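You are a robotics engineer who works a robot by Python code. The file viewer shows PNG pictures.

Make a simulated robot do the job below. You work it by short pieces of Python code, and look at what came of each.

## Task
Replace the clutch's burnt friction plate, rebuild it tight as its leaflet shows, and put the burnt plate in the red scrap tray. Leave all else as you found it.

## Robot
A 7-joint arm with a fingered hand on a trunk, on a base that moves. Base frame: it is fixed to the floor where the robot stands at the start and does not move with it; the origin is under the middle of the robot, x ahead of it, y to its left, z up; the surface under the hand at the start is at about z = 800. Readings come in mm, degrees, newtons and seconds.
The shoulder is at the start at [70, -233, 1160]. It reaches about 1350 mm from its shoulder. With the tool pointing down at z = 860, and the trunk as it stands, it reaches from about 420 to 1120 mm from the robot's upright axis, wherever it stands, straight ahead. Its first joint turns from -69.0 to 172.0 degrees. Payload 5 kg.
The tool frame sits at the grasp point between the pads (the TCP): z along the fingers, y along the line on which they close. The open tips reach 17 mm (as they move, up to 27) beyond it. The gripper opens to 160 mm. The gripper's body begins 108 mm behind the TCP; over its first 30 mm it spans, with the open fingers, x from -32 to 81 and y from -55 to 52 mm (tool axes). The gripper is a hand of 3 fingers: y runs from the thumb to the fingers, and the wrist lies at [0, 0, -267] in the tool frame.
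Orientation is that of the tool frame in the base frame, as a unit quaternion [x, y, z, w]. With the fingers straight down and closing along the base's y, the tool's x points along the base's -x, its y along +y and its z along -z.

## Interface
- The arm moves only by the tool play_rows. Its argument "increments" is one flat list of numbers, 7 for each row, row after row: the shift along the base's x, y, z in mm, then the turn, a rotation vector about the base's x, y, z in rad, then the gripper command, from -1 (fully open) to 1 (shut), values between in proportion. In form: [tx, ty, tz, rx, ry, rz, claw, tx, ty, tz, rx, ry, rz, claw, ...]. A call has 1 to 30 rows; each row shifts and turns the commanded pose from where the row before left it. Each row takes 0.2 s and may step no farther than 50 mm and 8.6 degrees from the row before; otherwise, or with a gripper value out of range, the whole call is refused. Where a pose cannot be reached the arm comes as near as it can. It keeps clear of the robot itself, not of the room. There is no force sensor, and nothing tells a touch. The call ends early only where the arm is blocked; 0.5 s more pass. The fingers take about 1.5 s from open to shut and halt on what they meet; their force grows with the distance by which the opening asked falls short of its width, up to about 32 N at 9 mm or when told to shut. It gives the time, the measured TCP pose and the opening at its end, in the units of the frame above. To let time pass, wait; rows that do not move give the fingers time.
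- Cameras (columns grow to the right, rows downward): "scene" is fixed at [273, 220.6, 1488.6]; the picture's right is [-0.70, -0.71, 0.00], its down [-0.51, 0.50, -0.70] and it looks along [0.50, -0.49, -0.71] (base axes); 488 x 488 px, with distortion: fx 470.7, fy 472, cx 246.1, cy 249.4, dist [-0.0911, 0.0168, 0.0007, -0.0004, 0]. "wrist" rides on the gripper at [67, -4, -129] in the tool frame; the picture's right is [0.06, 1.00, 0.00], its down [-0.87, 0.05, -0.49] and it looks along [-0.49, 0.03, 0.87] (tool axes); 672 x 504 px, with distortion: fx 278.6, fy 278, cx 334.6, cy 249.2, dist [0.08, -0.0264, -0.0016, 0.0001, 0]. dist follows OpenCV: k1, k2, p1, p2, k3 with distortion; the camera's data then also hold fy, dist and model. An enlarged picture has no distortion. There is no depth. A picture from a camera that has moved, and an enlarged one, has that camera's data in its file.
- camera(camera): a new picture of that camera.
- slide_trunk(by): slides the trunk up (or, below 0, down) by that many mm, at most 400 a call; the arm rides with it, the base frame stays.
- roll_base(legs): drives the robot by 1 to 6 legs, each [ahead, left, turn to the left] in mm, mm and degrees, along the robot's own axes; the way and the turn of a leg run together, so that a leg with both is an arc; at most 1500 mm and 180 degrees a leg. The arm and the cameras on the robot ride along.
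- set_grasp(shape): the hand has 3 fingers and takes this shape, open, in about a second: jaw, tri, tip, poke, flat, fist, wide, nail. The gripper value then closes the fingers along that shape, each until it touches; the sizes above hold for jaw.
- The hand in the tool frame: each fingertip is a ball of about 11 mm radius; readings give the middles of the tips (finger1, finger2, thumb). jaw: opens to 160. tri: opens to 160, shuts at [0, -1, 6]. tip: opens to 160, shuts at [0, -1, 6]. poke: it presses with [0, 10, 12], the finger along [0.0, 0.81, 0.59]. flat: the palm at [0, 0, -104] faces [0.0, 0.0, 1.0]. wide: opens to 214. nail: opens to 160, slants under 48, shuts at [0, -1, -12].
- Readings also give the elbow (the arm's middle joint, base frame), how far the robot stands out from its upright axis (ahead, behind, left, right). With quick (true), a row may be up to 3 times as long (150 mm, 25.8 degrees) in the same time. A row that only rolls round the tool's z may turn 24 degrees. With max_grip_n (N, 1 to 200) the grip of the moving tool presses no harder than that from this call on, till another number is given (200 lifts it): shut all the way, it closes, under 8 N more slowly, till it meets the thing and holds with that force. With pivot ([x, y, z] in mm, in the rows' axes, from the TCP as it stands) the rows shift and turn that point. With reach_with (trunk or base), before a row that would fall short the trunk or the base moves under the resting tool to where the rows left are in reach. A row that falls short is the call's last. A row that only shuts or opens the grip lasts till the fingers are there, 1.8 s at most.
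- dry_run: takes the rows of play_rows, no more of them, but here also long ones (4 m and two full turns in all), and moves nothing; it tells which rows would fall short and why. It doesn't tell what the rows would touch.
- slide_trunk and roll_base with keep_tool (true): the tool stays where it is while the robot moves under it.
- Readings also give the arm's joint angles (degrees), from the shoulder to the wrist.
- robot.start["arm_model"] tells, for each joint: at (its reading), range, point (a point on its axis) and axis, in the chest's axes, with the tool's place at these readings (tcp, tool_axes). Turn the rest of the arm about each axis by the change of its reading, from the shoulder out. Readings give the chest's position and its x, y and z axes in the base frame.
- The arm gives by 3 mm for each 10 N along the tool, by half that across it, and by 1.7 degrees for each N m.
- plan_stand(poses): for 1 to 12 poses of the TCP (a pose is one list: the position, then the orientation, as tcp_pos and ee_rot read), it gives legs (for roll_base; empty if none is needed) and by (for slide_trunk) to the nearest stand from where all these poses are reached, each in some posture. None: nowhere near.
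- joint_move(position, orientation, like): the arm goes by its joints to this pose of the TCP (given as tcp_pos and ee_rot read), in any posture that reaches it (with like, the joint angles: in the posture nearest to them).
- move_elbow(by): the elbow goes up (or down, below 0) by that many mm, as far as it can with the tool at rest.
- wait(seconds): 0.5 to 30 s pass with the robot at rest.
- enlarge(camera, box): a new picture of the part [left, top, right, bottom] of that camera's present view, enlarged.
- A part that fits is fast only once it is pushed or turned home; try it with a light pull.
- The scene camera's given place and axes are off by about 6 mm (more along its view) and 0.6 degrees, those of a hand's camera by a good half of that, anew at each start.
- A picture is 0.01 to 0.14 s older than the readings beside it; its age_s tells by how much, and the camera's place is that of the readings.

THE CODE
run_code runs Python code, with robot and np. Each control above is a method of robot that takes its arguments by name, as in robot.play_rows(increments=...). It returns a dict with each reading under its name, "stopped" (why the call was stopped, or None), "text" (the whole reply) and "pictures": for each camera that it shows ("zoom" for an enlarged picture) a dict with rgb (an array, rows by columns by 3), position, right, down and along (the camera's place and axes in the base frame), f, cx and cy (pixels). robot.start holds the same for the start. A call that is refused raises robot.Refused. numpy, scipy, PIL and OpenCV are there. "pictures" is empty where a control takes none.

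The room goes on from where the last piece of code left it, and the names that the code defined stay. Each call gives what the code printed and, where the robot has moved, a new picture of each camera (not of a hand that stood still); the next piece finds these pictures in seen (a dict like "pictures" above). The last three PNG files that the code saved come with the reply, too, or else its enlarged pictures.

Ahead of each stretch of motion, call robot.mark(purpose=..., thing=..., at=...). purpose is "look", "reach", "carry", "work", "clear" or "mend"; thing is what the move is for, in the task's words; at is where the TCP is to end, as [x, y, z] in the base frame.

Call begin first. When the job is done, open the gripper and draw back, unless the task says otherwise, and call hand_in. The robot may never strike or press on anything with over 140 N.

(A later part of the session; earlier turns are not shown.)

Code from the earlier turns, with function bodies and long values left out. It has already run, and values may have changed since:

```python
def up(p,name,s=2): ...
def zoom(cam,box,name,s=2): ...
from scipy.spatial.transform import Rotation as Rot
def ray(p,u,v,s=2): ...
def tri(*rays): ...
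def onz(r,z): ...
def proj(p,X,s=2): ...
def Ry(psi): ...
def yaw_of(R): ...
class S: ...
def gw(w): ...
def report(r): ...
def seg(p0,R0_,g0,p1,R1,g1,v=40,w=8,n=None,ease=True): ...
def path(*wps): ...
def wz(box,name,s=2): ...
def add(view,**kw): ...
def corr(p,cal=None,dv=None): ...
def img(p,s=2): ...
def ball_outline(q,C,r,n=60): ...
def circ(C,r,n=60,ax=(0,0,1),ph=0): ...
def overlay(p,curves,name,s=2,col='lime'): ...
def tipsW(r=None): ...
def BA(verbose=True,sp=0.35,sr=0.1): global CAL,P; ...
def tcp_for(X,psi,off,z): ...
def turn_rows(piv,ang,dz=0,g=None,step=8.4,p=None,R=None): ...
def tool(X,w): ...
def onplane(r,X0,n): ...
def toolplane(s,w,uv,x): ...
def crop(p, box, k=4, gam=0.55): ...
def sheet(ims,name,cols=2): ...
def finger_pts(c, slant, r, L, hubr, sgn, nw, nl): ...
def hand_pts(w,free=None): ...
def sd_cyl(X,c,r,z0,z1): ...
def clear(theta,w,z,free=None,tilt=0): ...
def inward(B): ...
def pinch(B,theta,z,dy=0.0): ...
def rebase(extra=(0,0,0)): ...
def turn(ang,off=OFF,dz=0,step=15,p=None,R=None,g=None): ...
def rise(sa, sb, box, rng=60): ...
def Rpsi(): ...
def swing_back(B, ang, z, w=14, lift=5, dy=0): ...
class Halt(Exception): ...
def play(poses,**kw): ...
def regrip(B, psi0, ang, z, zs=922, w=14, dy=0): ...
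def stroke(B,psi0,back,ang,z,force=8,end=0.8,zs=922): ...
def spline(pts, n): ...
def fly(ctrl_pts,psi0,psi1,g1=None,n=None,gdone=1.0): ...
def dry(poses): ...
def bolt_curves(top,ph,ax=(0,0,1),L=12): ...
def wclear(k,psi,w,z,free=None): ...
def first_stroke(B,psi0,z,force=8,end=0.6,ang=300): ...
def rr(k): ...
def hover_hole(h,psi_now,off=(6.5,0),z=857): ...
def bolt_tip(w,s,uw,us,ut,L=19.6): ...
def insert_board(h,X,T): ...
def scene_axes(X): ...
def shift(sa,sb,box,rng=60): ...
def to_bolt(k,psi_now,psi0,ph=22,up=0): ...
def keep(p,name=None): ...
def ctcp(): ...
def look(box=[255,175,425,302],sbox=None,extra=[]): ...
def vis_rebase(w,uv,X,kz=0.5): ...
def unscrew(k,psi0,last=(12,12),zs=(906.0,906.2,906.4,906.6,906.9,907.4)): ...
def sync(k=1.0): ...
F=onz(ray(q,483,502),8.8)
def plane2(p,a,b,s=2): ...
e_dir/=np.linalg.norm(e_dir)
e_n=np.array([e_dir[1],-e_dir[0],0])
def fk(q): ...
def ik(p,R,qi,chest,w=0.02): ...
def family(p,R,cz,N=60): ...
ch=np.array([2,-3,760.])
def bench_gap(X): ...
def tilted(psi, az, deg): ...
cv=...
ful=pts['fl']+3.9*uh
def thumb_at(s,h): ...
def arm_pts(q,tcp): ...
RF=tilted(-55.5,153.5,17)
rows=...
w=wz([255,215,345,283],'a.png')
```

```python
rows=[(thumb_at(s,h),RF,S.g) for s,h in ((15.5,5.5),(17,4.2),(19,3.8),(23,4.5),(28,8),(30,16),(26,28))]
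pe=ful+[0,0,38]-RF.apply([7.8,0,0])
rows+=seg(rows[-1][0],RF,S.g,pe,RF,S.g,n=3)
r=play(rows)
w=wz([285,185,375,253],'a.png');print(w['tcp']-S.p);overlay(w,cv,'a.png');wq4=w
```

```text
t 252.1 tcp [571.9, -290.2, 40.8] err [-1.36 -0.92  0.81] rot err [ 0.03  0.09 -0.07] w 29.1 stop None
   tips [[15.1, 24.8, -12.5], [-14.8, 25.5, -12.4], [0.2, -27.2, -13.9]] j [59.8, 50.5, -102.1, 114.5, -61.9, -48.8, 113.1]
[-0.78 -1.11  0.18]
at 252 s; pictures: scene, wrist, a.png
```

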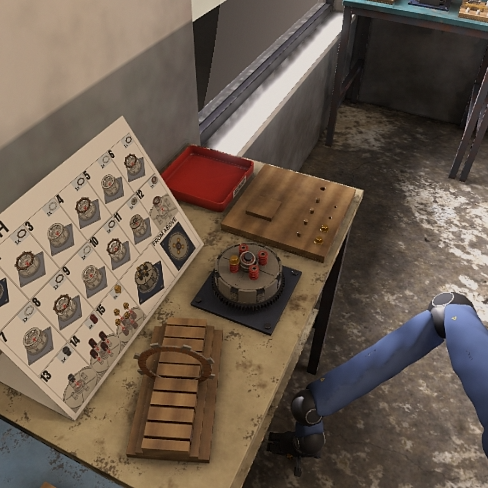

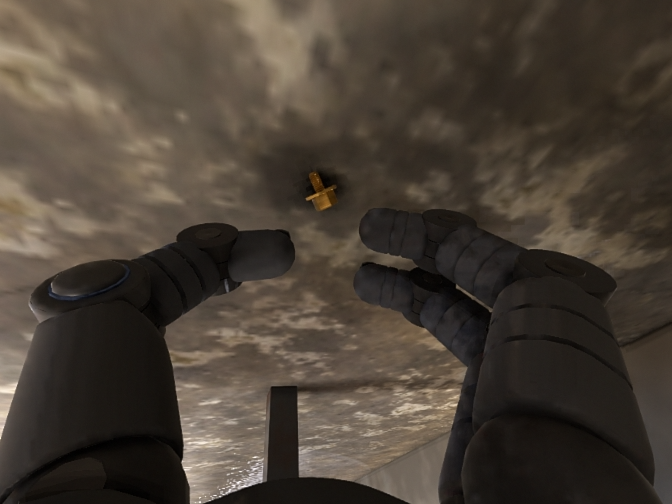

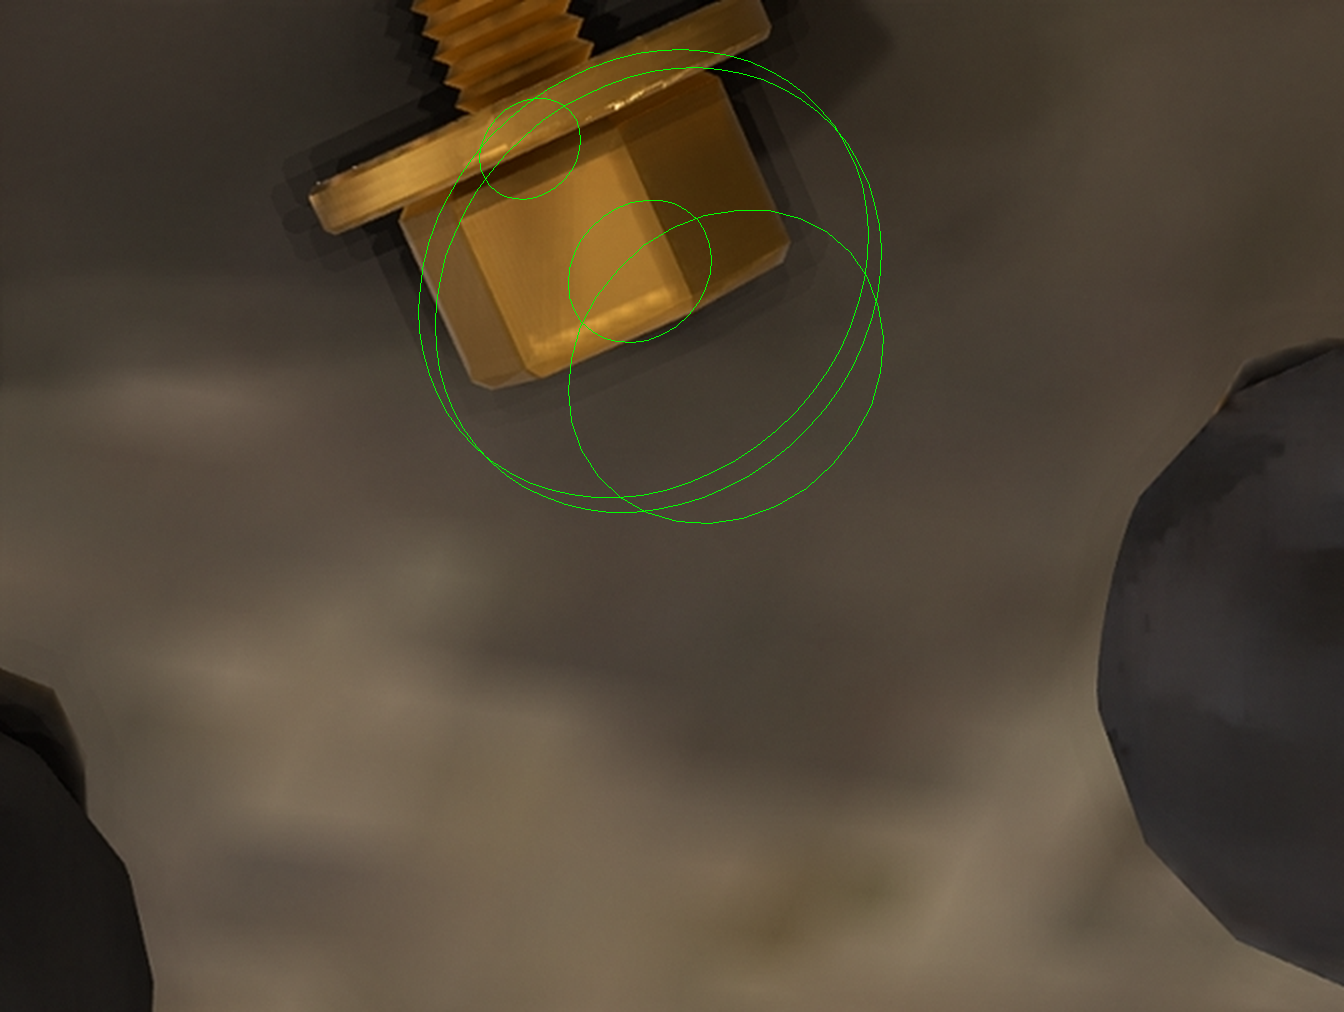

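```python
w=wz([280,155,370,223],'a.png');q=corr(w)
Ht=onz(ray(corr(wq4),637,318),13.2);Fc=onz(ray(corr(wq4),540,117),8.25);print(Ht,Fc,np.linalg.norm(Ht-Fc))
ax2=(Fc-Ht)/np.linalg.norm(Fc-Ht);print(ax2,np.degrees(np.arctan2(ax2[1],ax2[0])))
cv2_=[circ(Ht+9.6*ax2,9.4,60,ax2),circ(Ht+8*ax2,9.4,60,ax2),circ(Ht+20.6*ax2,2,30,ax2),circ(Ht+18.9*ax2,3,30,ax2),circ(Ht,6.9,30,ax2)]
overlay(w,cv2_,'a.png')
```

```text
[ 572.82 -285.45   13.2 ] [ 566.52 -282.59    8.25] 8.50589416456505
[-0.74  0.34 -0.58] 155.61623219384268
at 252 s; pictures: a.png
```

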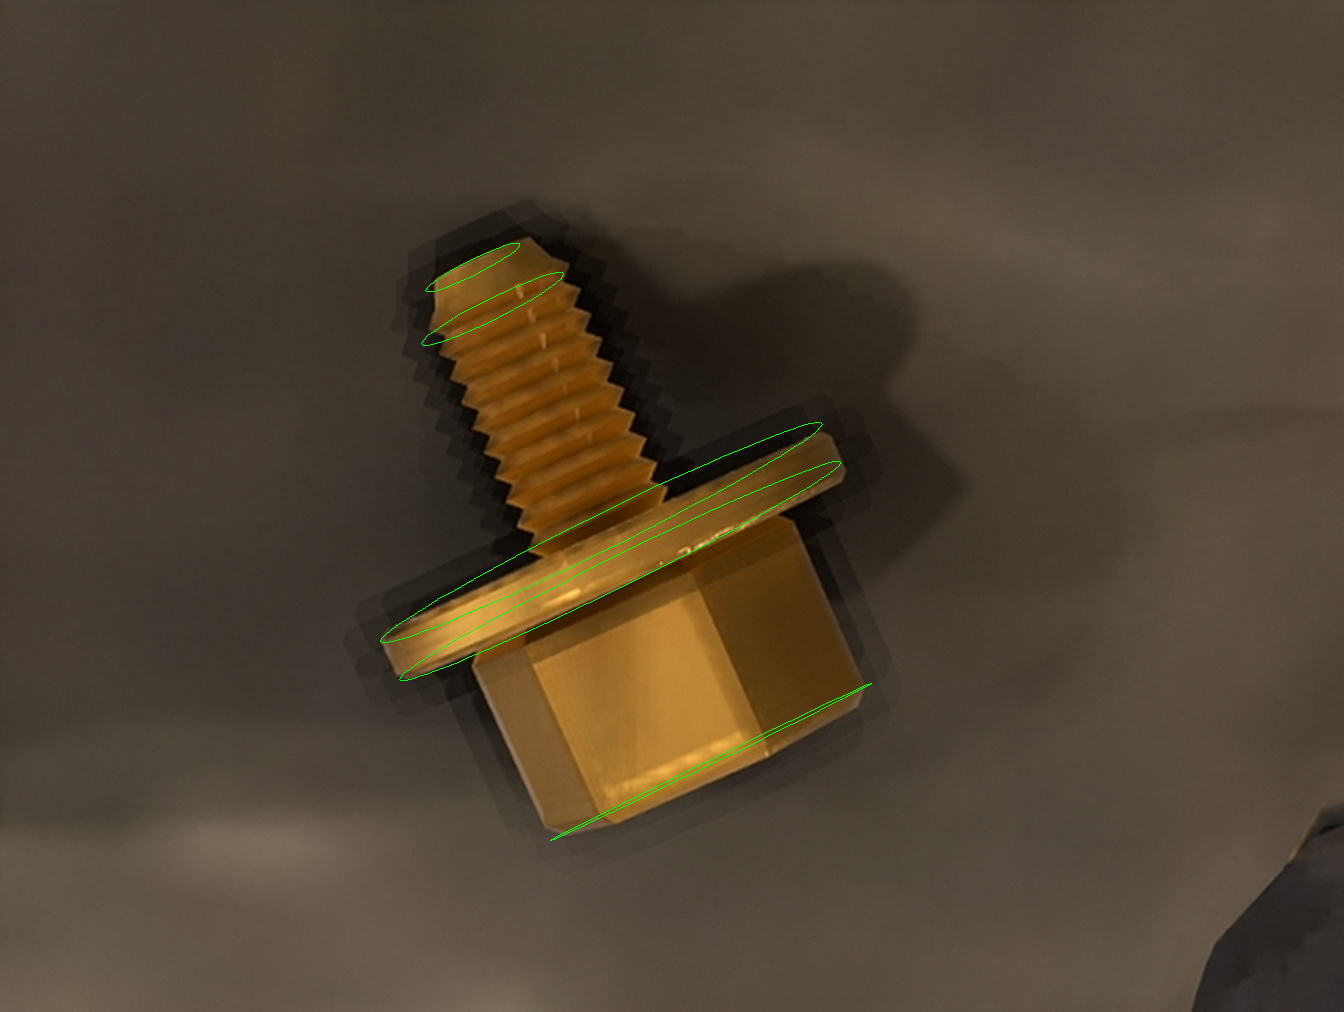

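```python
S.p=wq4['tcp'].copy()
u2=ax2*[1,1,0];u2/=np.linalg.norm(u2)
RF=tilted(-54,155.6,17)
G=Ht+1.0*u2;G[2]=15.3
pg=G-RF.apply([7.8,0,-13.4]);print(pg)
robot.mark(purpose='mend',thing='fallen clutch bolt',at=list(pg))
r=play(path(dict(p=pg+[0,0,12],R=RF,g=gw(20),n=4),dict(p=pg,n=3)))
w=wz([270,185,400,283],'a.png');print(w['tcp']-S.p);overlay(w,cv2_,'a.png')
```

```text
[ 579.79 -292.84    4.47]
t 254.1 tcp [579.6, -291.8, 4.2] err [-0.19  1.04 -0.27] rot err [ 0.12  0.03 -0.36] w 19.7 stop None
   tips [[15.5, 20.1, -10.8], [-15.1, 19.6, -11.0], [-0.8, -22.8, -12.9]] j [58.0, 50.0, -103.3, 110.5, -54.6, -48.5, 105.5]
[ 0.13 -1.34 -0.54]
at 254 s; pictures: scene, wrist, a.png
```

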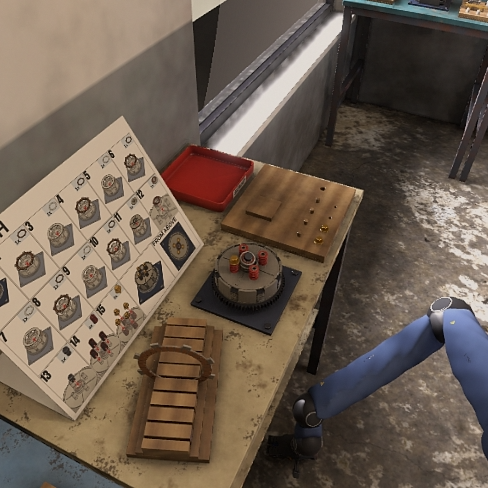

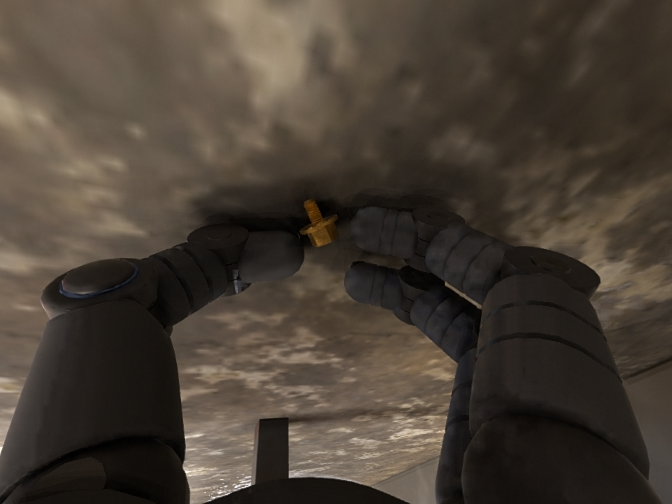

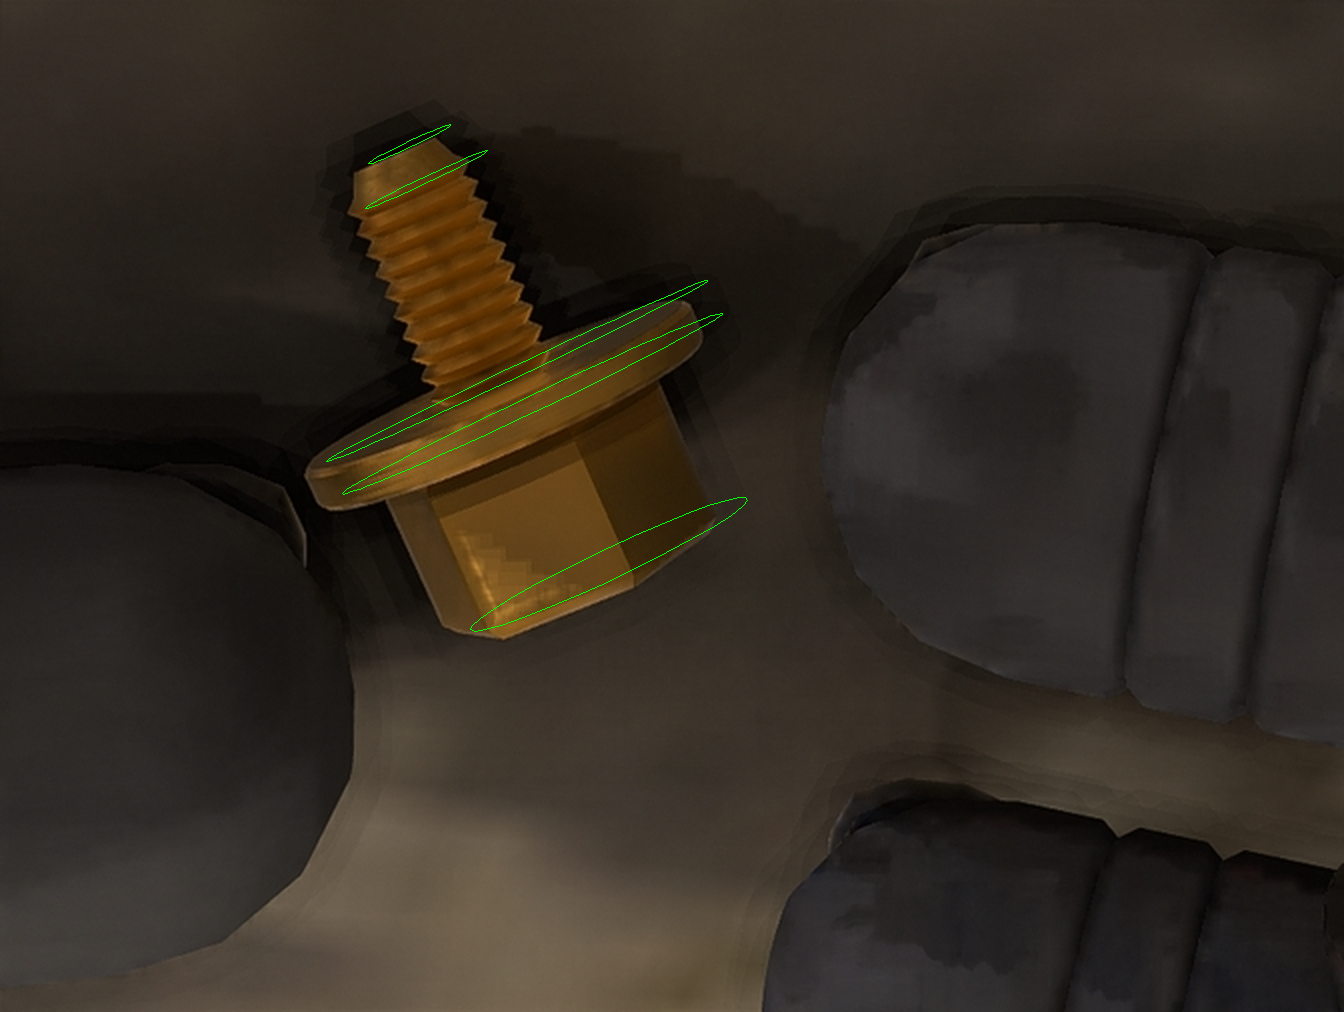

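```python
import inspect
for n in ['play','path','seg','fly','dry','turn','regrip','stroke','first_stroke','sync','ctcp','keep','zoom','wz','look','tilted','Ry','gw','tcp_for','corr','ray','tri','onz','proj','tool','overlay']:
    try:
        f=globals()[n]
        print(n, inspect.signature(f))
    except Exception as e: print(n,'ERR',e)
print(S.p,S.g)
print(S.last.keys())
wz([200,120,470,330],'fl1')
```

```text
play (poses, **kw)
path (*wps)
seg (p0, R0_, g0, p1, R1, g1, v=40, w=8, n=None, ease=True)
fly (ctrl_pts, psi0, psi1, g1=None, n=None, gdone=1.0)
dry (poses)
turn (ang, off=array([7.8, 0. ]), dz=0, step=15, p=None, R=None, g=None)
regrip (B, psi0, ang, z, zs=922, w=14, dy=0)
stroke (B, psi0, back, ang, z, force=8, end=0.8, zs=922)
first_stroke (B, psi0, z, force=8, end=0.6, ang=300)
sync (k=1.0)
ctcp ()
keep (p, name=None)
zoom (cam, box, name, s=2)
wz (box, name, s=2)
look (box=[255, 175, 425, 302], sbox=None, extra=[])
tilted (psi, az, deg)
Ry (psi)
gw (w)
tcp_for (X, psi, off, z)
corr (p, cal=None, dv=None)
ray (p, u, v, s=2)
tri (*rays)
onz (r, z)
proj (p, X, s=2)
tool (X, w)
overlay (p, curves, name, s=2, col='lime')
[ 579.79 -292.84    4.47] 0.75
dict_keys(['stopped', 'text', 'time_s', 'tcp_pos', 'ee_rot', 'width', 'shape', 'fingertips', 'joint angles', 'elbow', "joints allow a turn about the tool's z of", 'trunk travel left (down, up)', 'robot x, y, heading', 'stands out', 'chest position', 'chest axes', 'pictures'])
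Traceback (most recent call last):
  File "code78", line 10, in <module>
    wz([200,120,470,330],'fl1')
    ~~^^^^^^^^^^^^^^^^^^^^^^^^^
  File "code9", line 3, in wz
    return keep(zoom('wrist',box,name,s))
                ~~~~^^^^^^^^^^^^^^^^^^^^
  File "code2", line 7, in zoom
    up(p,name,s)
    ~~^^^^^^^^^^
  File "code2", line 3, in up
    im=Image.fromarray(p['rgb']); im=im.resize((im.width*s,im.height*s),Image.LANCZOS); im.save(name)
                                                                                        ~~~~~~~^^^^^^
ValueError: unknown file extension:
at 254 s; pictures: 277_zoom.png
```

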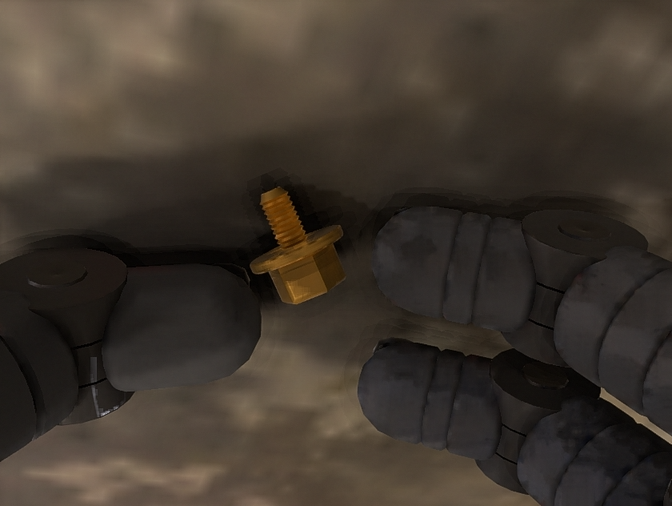

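```python
robot.mark(purpose='mend',thing='dropped bolt',at=[float(x) for x in S.p])
p1_=S.p+S.R.apply([0,-2,0]) if hasattr(S.R,'apply') else S.p+S.R@np.array([0,-2,0])
print(type(S.R),p1_)
p1_[2]=S.p[2]
r=play([(p1_,S.R,S.g),(p1_,S.R,1.0),(p1_,S.R,1.0),(p1_,S.R,1.0)],max_grip_n=5)
print(S.last['width'],S.last['tcp_pos'],S.last['fingertips'])
w=wz([240,150,430,292],'fl2.png')
```

```text
<class 'scipy.spatial.transform._rotation.Rotation'> [ 578.21 -294.04    4.18]
t 255.8 tcp [578.7, -293.5, 4.0] err [ 0.49  0.54 -0.47] rot err [ 0.12  0.03 -0.36] w 4.7 stop None
   tips [[14.2, 13.0, -10.9], [-14.9, 8.6, -11.0], [0.0, -16.2, -13.1]] j [57.9, 50.1, -103.3, 110.6, -54.4, -48.6, 105.5]
4.7 [578.7, -293.5, 4.0] [[14.2, 13.0, -10.9], [-14.9, 8.6, -11.0], [0.0, -16.2, -13.1]]
at 256 s; pictures: scene, wrist, fl2.png
```

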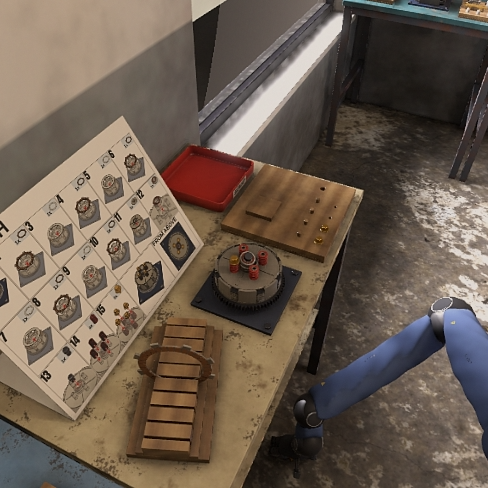

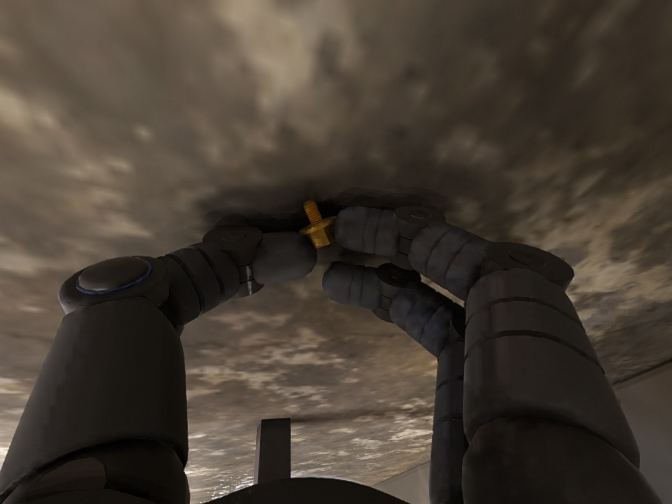

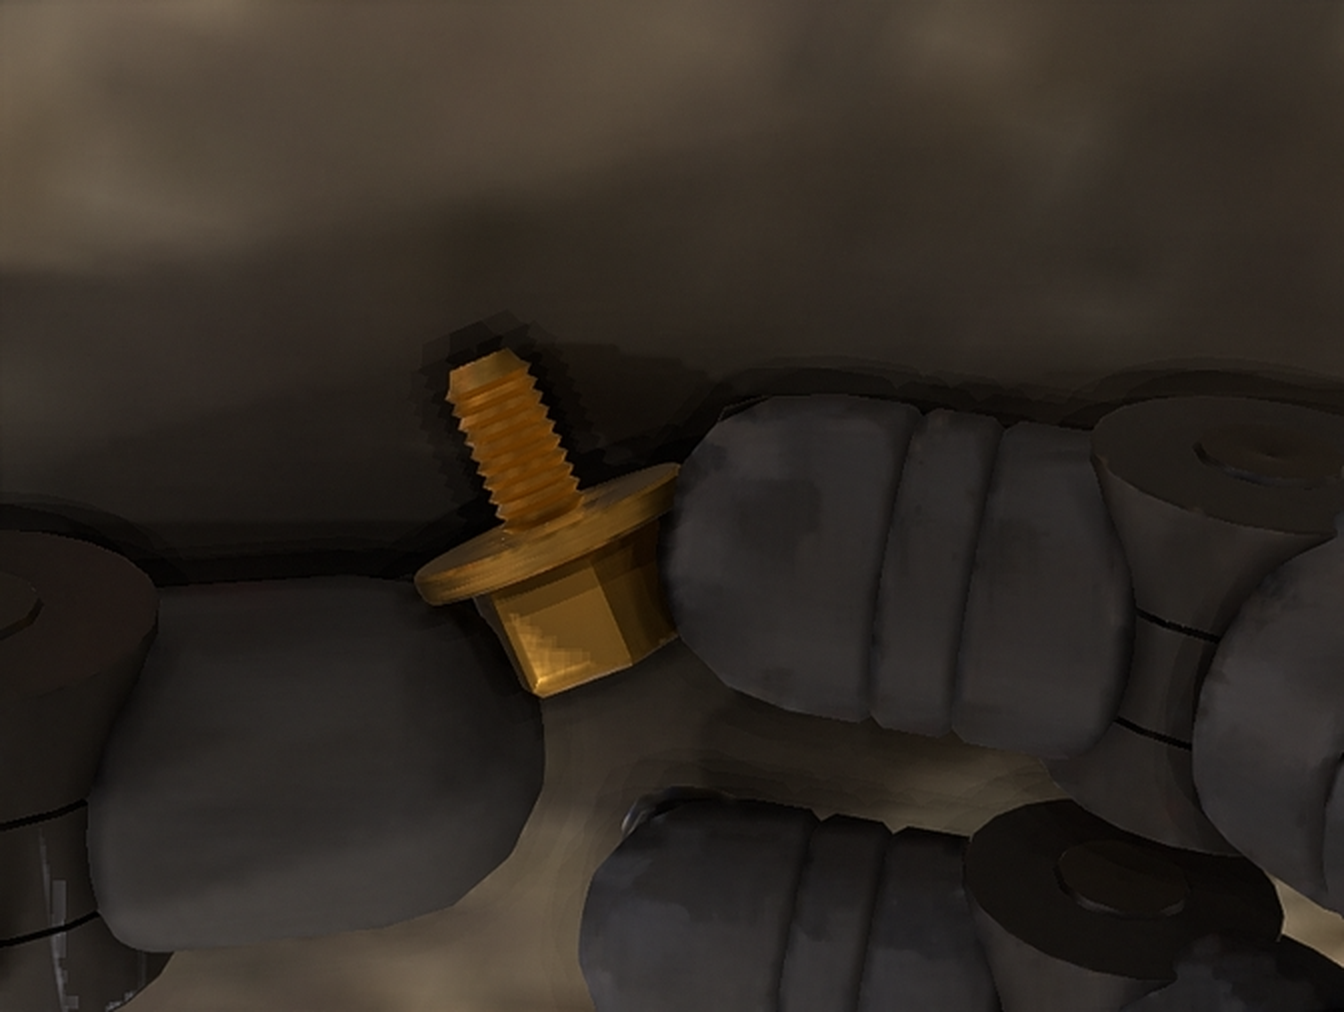

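```python
robot.mark(purpose='mend',thing='dropped bolt',at=[572,-296,32])
p0=S.p.copy()
r=play([(p0+np.array([-0.6*k,-0.2*k,dz]),S.R,1.0) for k,dz in enumerate([3,8,14,21,28])])
w=wz([240,150,430,292],'fl3.png')
```

```text
t 257.3 tcp [574.7, -293.4, 33.2] err [-1.11  1.44  0.73] rot err [ 0.12  0.03 -0.36] w 4.4 stop None
   tips [[14.2, 13.0, -10.9], [-14.8, 9.7, -11.5], [0.4, -17.1, -13.1]] j [59.2, 51.2, -102.1, 113.6, -58.7, -48.5, 108.7]
at 257 s; pictures: scene, wrist, fl3.png
```

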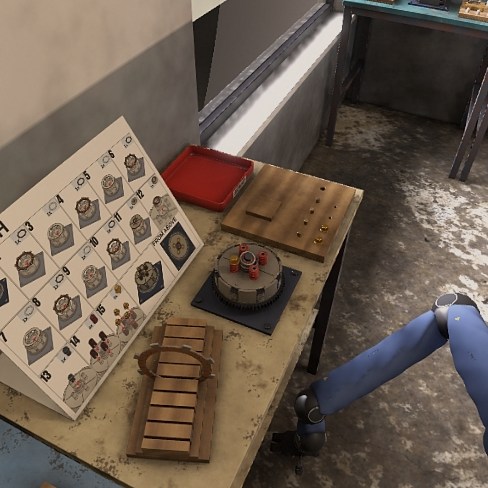

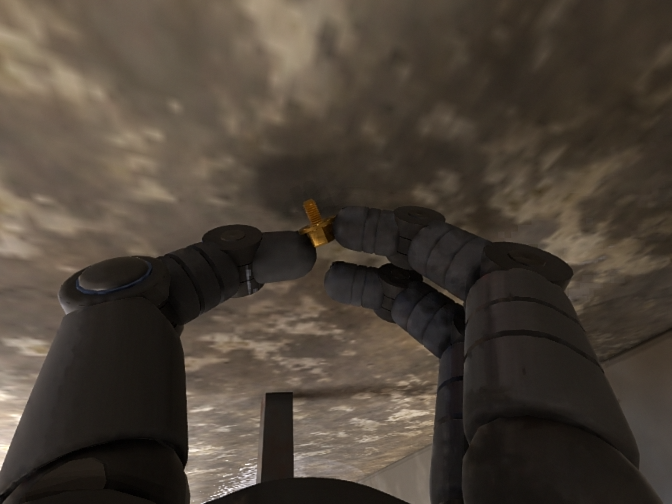

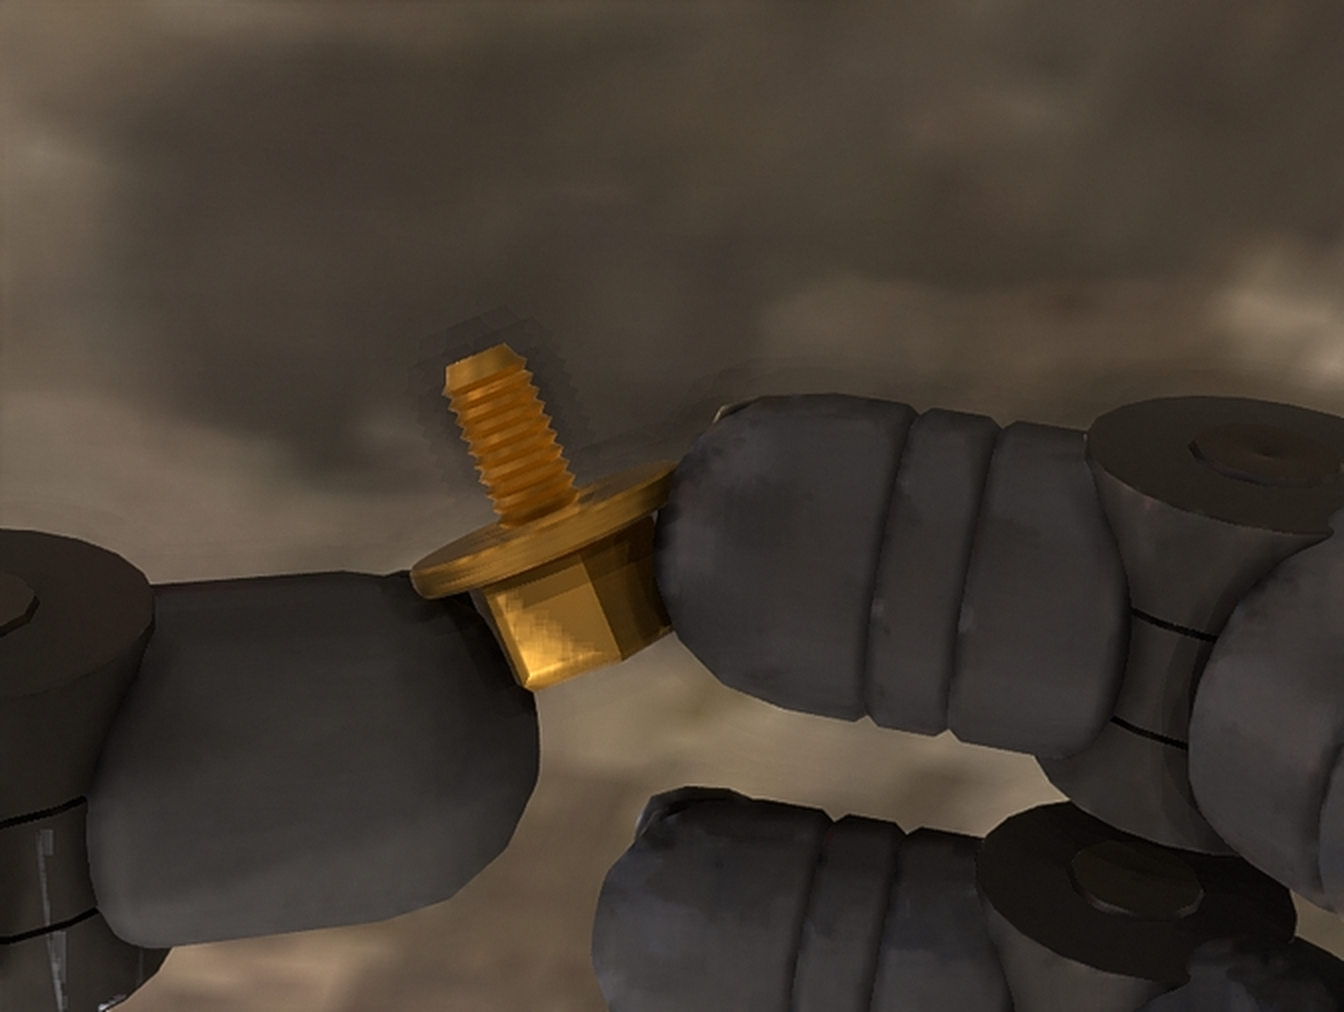

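```python
robot.mark(purpose='mend',thing='dropped bolt',at=[480,-360,220])
p0=S.p.copy(); p3=np.array([480,-360,220.])
c1=p0+np.array([-60,-30,30.]); c2=p3-np.array([0,0,90.])
ps=[]
n=10
for i in range(1,n+1):
    t=i/n; t=t*t*(3-2*t)*0.6+0.4*t
    p=(1-t)**3*p0+3*(1-t)**2*t*c1+3*(1-t)*t*t*c2+t**3*p3
    ps.append((p,S.R,1.0))
print(dry(ps))
r=play(ps)
print(S.last['joint angles'],S.last['elbow'])
w=wz([240,150,430,292],'fl4.png')
```

```text
every row is in reach
fingertips at the last pose, as now bent (base frame): [[478.0, -338.0, 228.0], [492.0, -363.0, 237.0], [462.0, -368.0, 230.0]]
None
t 259.7 tcp [479.0, -359.0, 218.2] err [-1.   1.  -1.8] rot err [ 0.29  0.07 -0.49] w 2.2 stop None
   tips [[14.7, 12.1, -10.9], [-14.9, 7.8, -12.8], [-0.1, -15.0, -13.2]] j [76.4, 65.0, -107.5, 138.6, -75.9, -43.0, 126.6]
[76.4, 65.0, -107.5, 138.6, -75.9, -43.0, 126.6] [329.8, -727.7, 684.7]
at 260 s; pictures: scene, wrist, fl4.png
```

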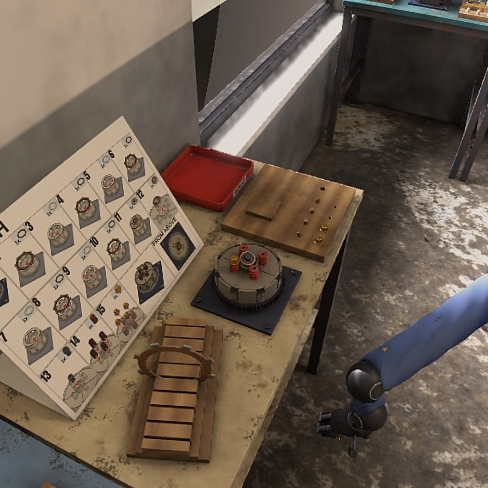

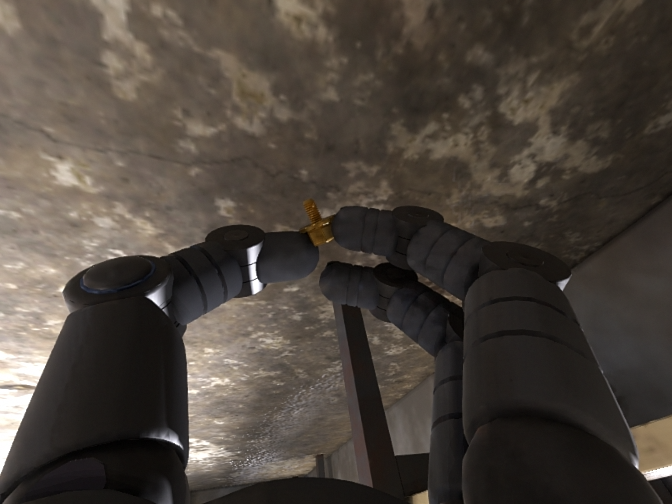

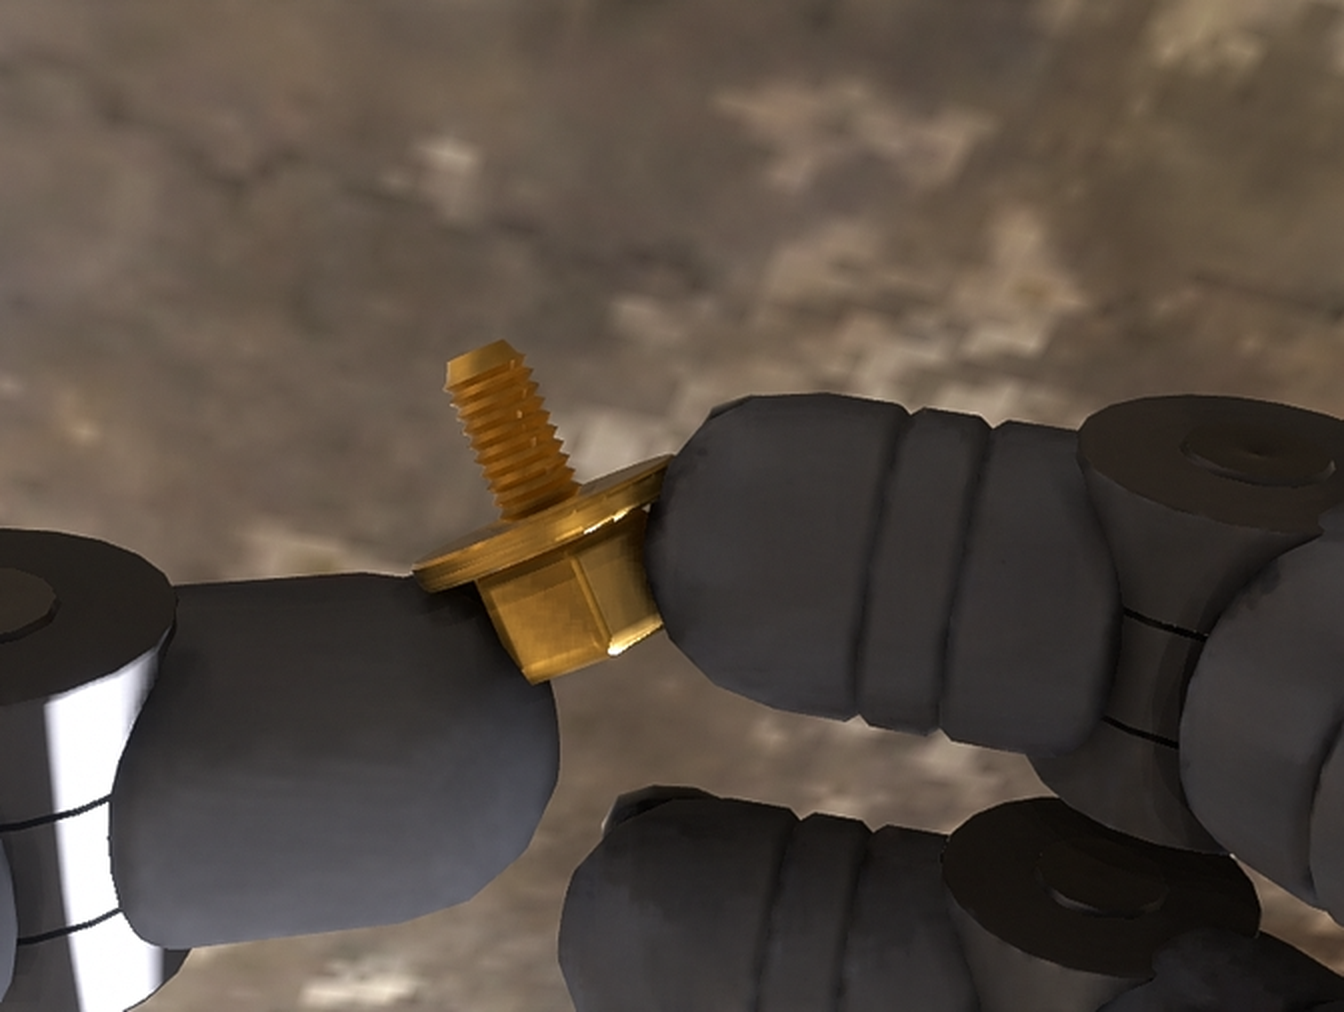

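```python
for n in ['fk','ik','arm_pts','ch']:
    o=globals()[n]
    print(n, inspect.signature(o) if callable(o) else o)
j0=np.array(S.last['joint angles']); j1=np.array([-14.4,112.5,30.6,141.3,-80.8,24.6,123])
print(S.last['chest position'],S.last['chest axes'],S.last['trunk travel left (down, up)'])
print(e_n,e_dir,F)
```

```text
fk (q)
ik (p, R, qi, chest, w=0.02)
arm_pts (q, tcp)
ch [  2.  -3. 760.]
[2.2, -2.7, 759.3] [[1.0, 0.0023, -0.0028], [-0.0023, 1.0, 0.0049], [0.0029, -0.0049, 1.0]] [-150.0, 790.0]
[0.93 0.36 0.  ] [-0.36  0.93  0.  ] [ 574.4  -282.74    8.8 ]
at 260 s; pictures: none, as the robot has not moved
```

```python
o=fk(j0); print([np.round(x,1) if not hasattr(x,'as_quat') else x.as_quat() for x in o] if isinstance(o,tuple) else o)
try:
    for t in np.linspace(0,1,11):
        q=j0+(j1-j0)*t
        o=fk(q)
        pts=arm_pts(q,o[0]+ch)
        print(round(t,1), np.round(o[0]+ch), np.round(np.array(pts)).tolist() if not isinstance(pts,dict) else pts)
except Exception as e:
    import traceback; traceback.print_exc()
```

```text
[array([ 475.9, -357.4, -534.4]), array([[-0.5,  0.8,  0.3],
       [ 0.8,  0.6, -0.1],
       [-0.3,  0.1, -1. ]]), array([[  65.9, -140.6,    1.3],
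       [  65.9, -228.5,    1.6],
       [ 135.1, -381.3,  -14.3],
       [ 325.7, -722.6,  -70. ],
       [ 443.3, -332.9, -195.1],
       [ 403.6, -323.1, -279.9],
       [ 418.5, -330.2, -332.4]])]
0.0 [ 478. -360.  226.] [[68.0, -144.0, 761.0], [68.0, -232.0, 762.0], [137.0, -384.0, 746.0], [328.0, -726.0, 690.0], [445.0, -336.0, 565.0], [406.0, -326.0, 480.0], [420.0, -333.0, 428.0]]
0.1 [ 467. -360.  236.] [[68.0, -144.0, 761.0], [68.0, -232.0, 762.0], [122.0, -390.0, 740.0], [279.0, -746.0, 674.0], [443.0, -363.0, 583.0], [410.0, -345.0, 496.0], [422.0, -348.0, 443.0]]
0.2 [ 460. -374.  256.] [[68.0, -144.0, 761.0], [68.0, -232.0, 762.0], [106.0, -394.0, 739.0], [230.0, -763.0, 672.0], [438.0, -397.0, 606.0], [413.0, -374.0, 518.0], [422.0, -374.0, 464.0]]
0.3 [ 453. -398.  282.] [[68.0, -144.0, 761.0], [68.0, -232.0, 762.0], [92.0, -397.0, 742.0], [183.0, -777.0, 685.0], [429.0, -433.0, 635.0], [412.0, -409.0, 546.0], [421.0, -407.0, 492.0]]
0.4 [ 447. -427.  317.] [[68.0, -144.0, 761.0], [68.0, -232.0, 762.0], [79.0, -399.0, 749.0], [142.0, -787.0, 711.0], [418.0, -465.0, 672.0], [410.0, -443.0, 581.0], [418.0, -440.0, 526.0]]
0.5 [ 441. -455.  358.] [[68.0, -144.0, 761.0], [68.0, -232.0, 762.0], [70.0, -400.0, 759.0], [111.0, -792.0, 749.0], [408.0, -488.0, 715.0], [408.0, -472.0, 622.0], [415.0, -469.0, 568.0]]
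0.6 [ 438. -476.  405.] [[68.0, -144.0, 761.0], [68.0, -232.0, 762.0], [64.0, -400.0, 772.0], [92.0, -793.0, 794.0], [399.0, -499.0, 763.0], [407.0, -491.0, 669.0], [414.0, -488.0, 615.0]]
0.7 [ 437. -485.  454.] [[68.0, -144.0, 761.0], [68.0, -232.0, 762.0], [62.0, -398.0, 786.0], [87.0, -788.0, 844.0], [396.0, -496.0, 812.0], [411.0, -496.0, 719.0], [416.0, -494.0, 665.0]]
0.8 [ 440. -479.  503.] [[68.0, -144.0, 761.0], [68.0, -232.0, 762.0], [65.0, -396.0, 800.0], [96.0, -778.0, 894.0], [397.0, -478.0, 860.0], [418.0, -486.0, 769.0], [423.0, -484.0, 714.0]]
0.9 [ 443. -457.  548.] [[68.0, -144.0, 761.0], [68.0, -232.0, 762.0], [72.0, -392.0, 814.0], [120.0, -762.0, 941.0], [401.0, -445.0, 903.0], [430.0, -460.0, 815.0], [433.0, -459.0, 760.0]]
1.0 [ 446. -419.  586.] [[68.0, -144.0, 761.0], [68.0, -232.0, 762.0], [84.0, -387.0, 825.0], [156.0, -742.0, 981.0], [407.0, -401.0, 938.0], [443.0, -419.0, 853.0], [444.0, -419.0, 798.0]]
at 260 s; pictures: none, as the robot has not moved
```

```python
robot.mark(purpose='mend',thing='dropped bolt',at=[480,-430,980])
Rq=tilted(-54,155.6,17)
r=robot.joint_move(position=[480,-430,580],orientation=[float(x) for x in Rq.as_quat()],like=[float(x) for x in j1])
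print(r['stopped'],r['tcp_pos'],r['joint angles'],r['width'],r['elbow'])
if r['stopped'] is None:
    r=robot.slide_trunk(by=400)
    print(r['stopped'],r['tcp_pos'],r['joint angles'],r['width'],r['chest position'])
S.last=r; S.p=np.array(r['tcp_pos'],float); 
from scipy.spatial.transform import Rotation as Rot
print((Rot.from_quat(r['ee_rot'])*Rq.inv()).as_rotvec(degrees=True))
S.R=Rq
w=wz([240,150,430,292],'fl5.png')
```

```text
Traceback (most recent call last):
  File "code84", line 4, in <module>
    r=robot.joint_move(position=[480,-430,580],orientation=[float(x) for x in Rq.as_quat()],like=[float(x) for x in j1])
Refused: it found no way there; nothing moved
at 260 s; pictures: scene, wrist
```

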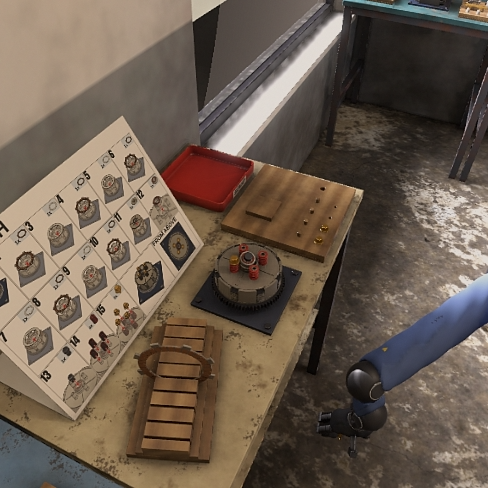

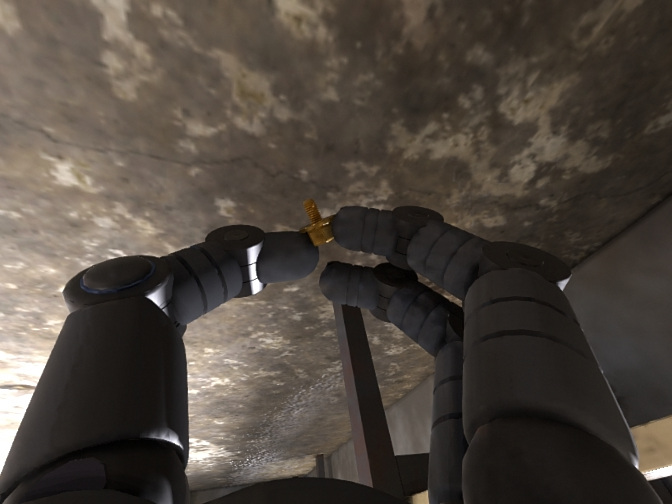

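```python
Rq=Ry(-60)
robot.mark(purpose='mend',thing='dropped bolt',at=[450,-421,980])
r=robot.joint_move(position=[450,-421,580],orientation=[float(x) for x in Rq.as_quat()],like=[float(x) for x in j1])
print(r['stopped'],r['tcp_pos'],r['joint angles'],r['width'],r['elbow'])
if r['stopped'] is None:
    r=robot.slide_trunk(by=400)
    print(r['stopped'],r['tcp_pos'],r['joint angles'],r['width'],r['chest position'])
S.last=r; S.p=np.array(r['tcp_pos'],float); 
from scipy.spatial.transform import Rotation as Rot
print((Rot.from_quat(r['ee_rot'])*Rq.inv()).as_rotvec(degrees=True))
S.R=Rq
w=wz([240,150,430,292],'fl5.png')
```

```text
Traceback (most recent call last):
  File "code85", line 4, in <module>
    r=robot.joint_move(position=[450,-421,580],orientation=[float(x) for x in Rq.as_quat()],like=[float(x) for x in j1])
Refused: it found no way there; nothing moved
at 260 s; pictures: scene, wrist
```

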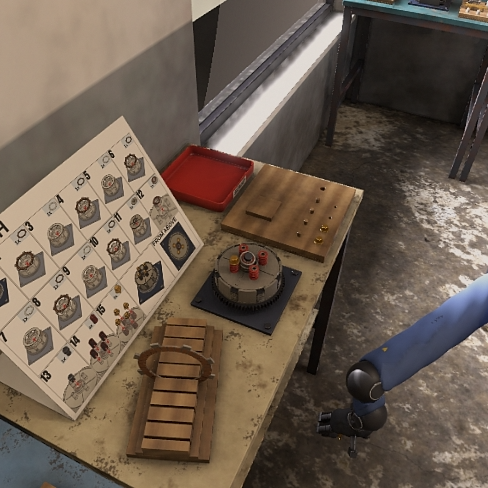

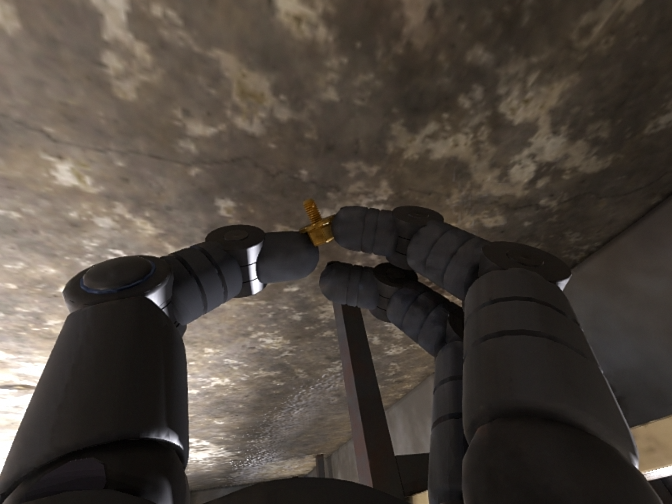

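```python
robot.mark(purpose='mend',thing='dropped bolt',at=[480,-360,620])
r=robot.slide_trunk(by=400)
print(r['stopped'],r['tcp_pos'],r['joint angles'],r['width'],r['chest position'],r['elbow'])
S.last=r; S.p=np.array(r['tcp_pos'],float)
from scipy.spatial.transform import Rotation as Rot
print((Rot.from_quat(r['ee_rot'])*S.R.inv()).as_rotvec(degrees=True))
w=wz([240,150,430,292],'fl5.png')
ps=[(S.p+np.array([0,-3*k,35*k]),S.R,1.0) for k in range(1,10)]
pe=ps[-1][0]
ps+=[(pe+(np.array([740,-505,900])-pe)*k/8,S.R,1.0) for k in range(1,9)]
dry(ps)
```

```text
None [479.8, -360.5, 616.7] [76.6, 64.7, -107.8, 138.7, -76.2, -43.0, 127.1] 2.6 [2.8, -4.6, 1157.7] [335.6, -725.3, 1083.0]
[ 0.22 -0.02 -0.34]
would fall short: row 3, 4, 5, 6, 7, 8, 9 (row 3: joint 4, 5 at its end (1 is at the shoulder); short by 30.0 mm and 0.0 degrees; another posture of the arm reaches the last pose; with reach_with the robot looks for a place from which the rows are in reach)
fingertips at the last pose, as now bent (base frame): [[738.0, -483.0, 910.0], [751.0, -510.0, 918.0], [723.0, -512.0, 911.0]]
at 265 s; pictures: scene, wrist, fl5.png
```

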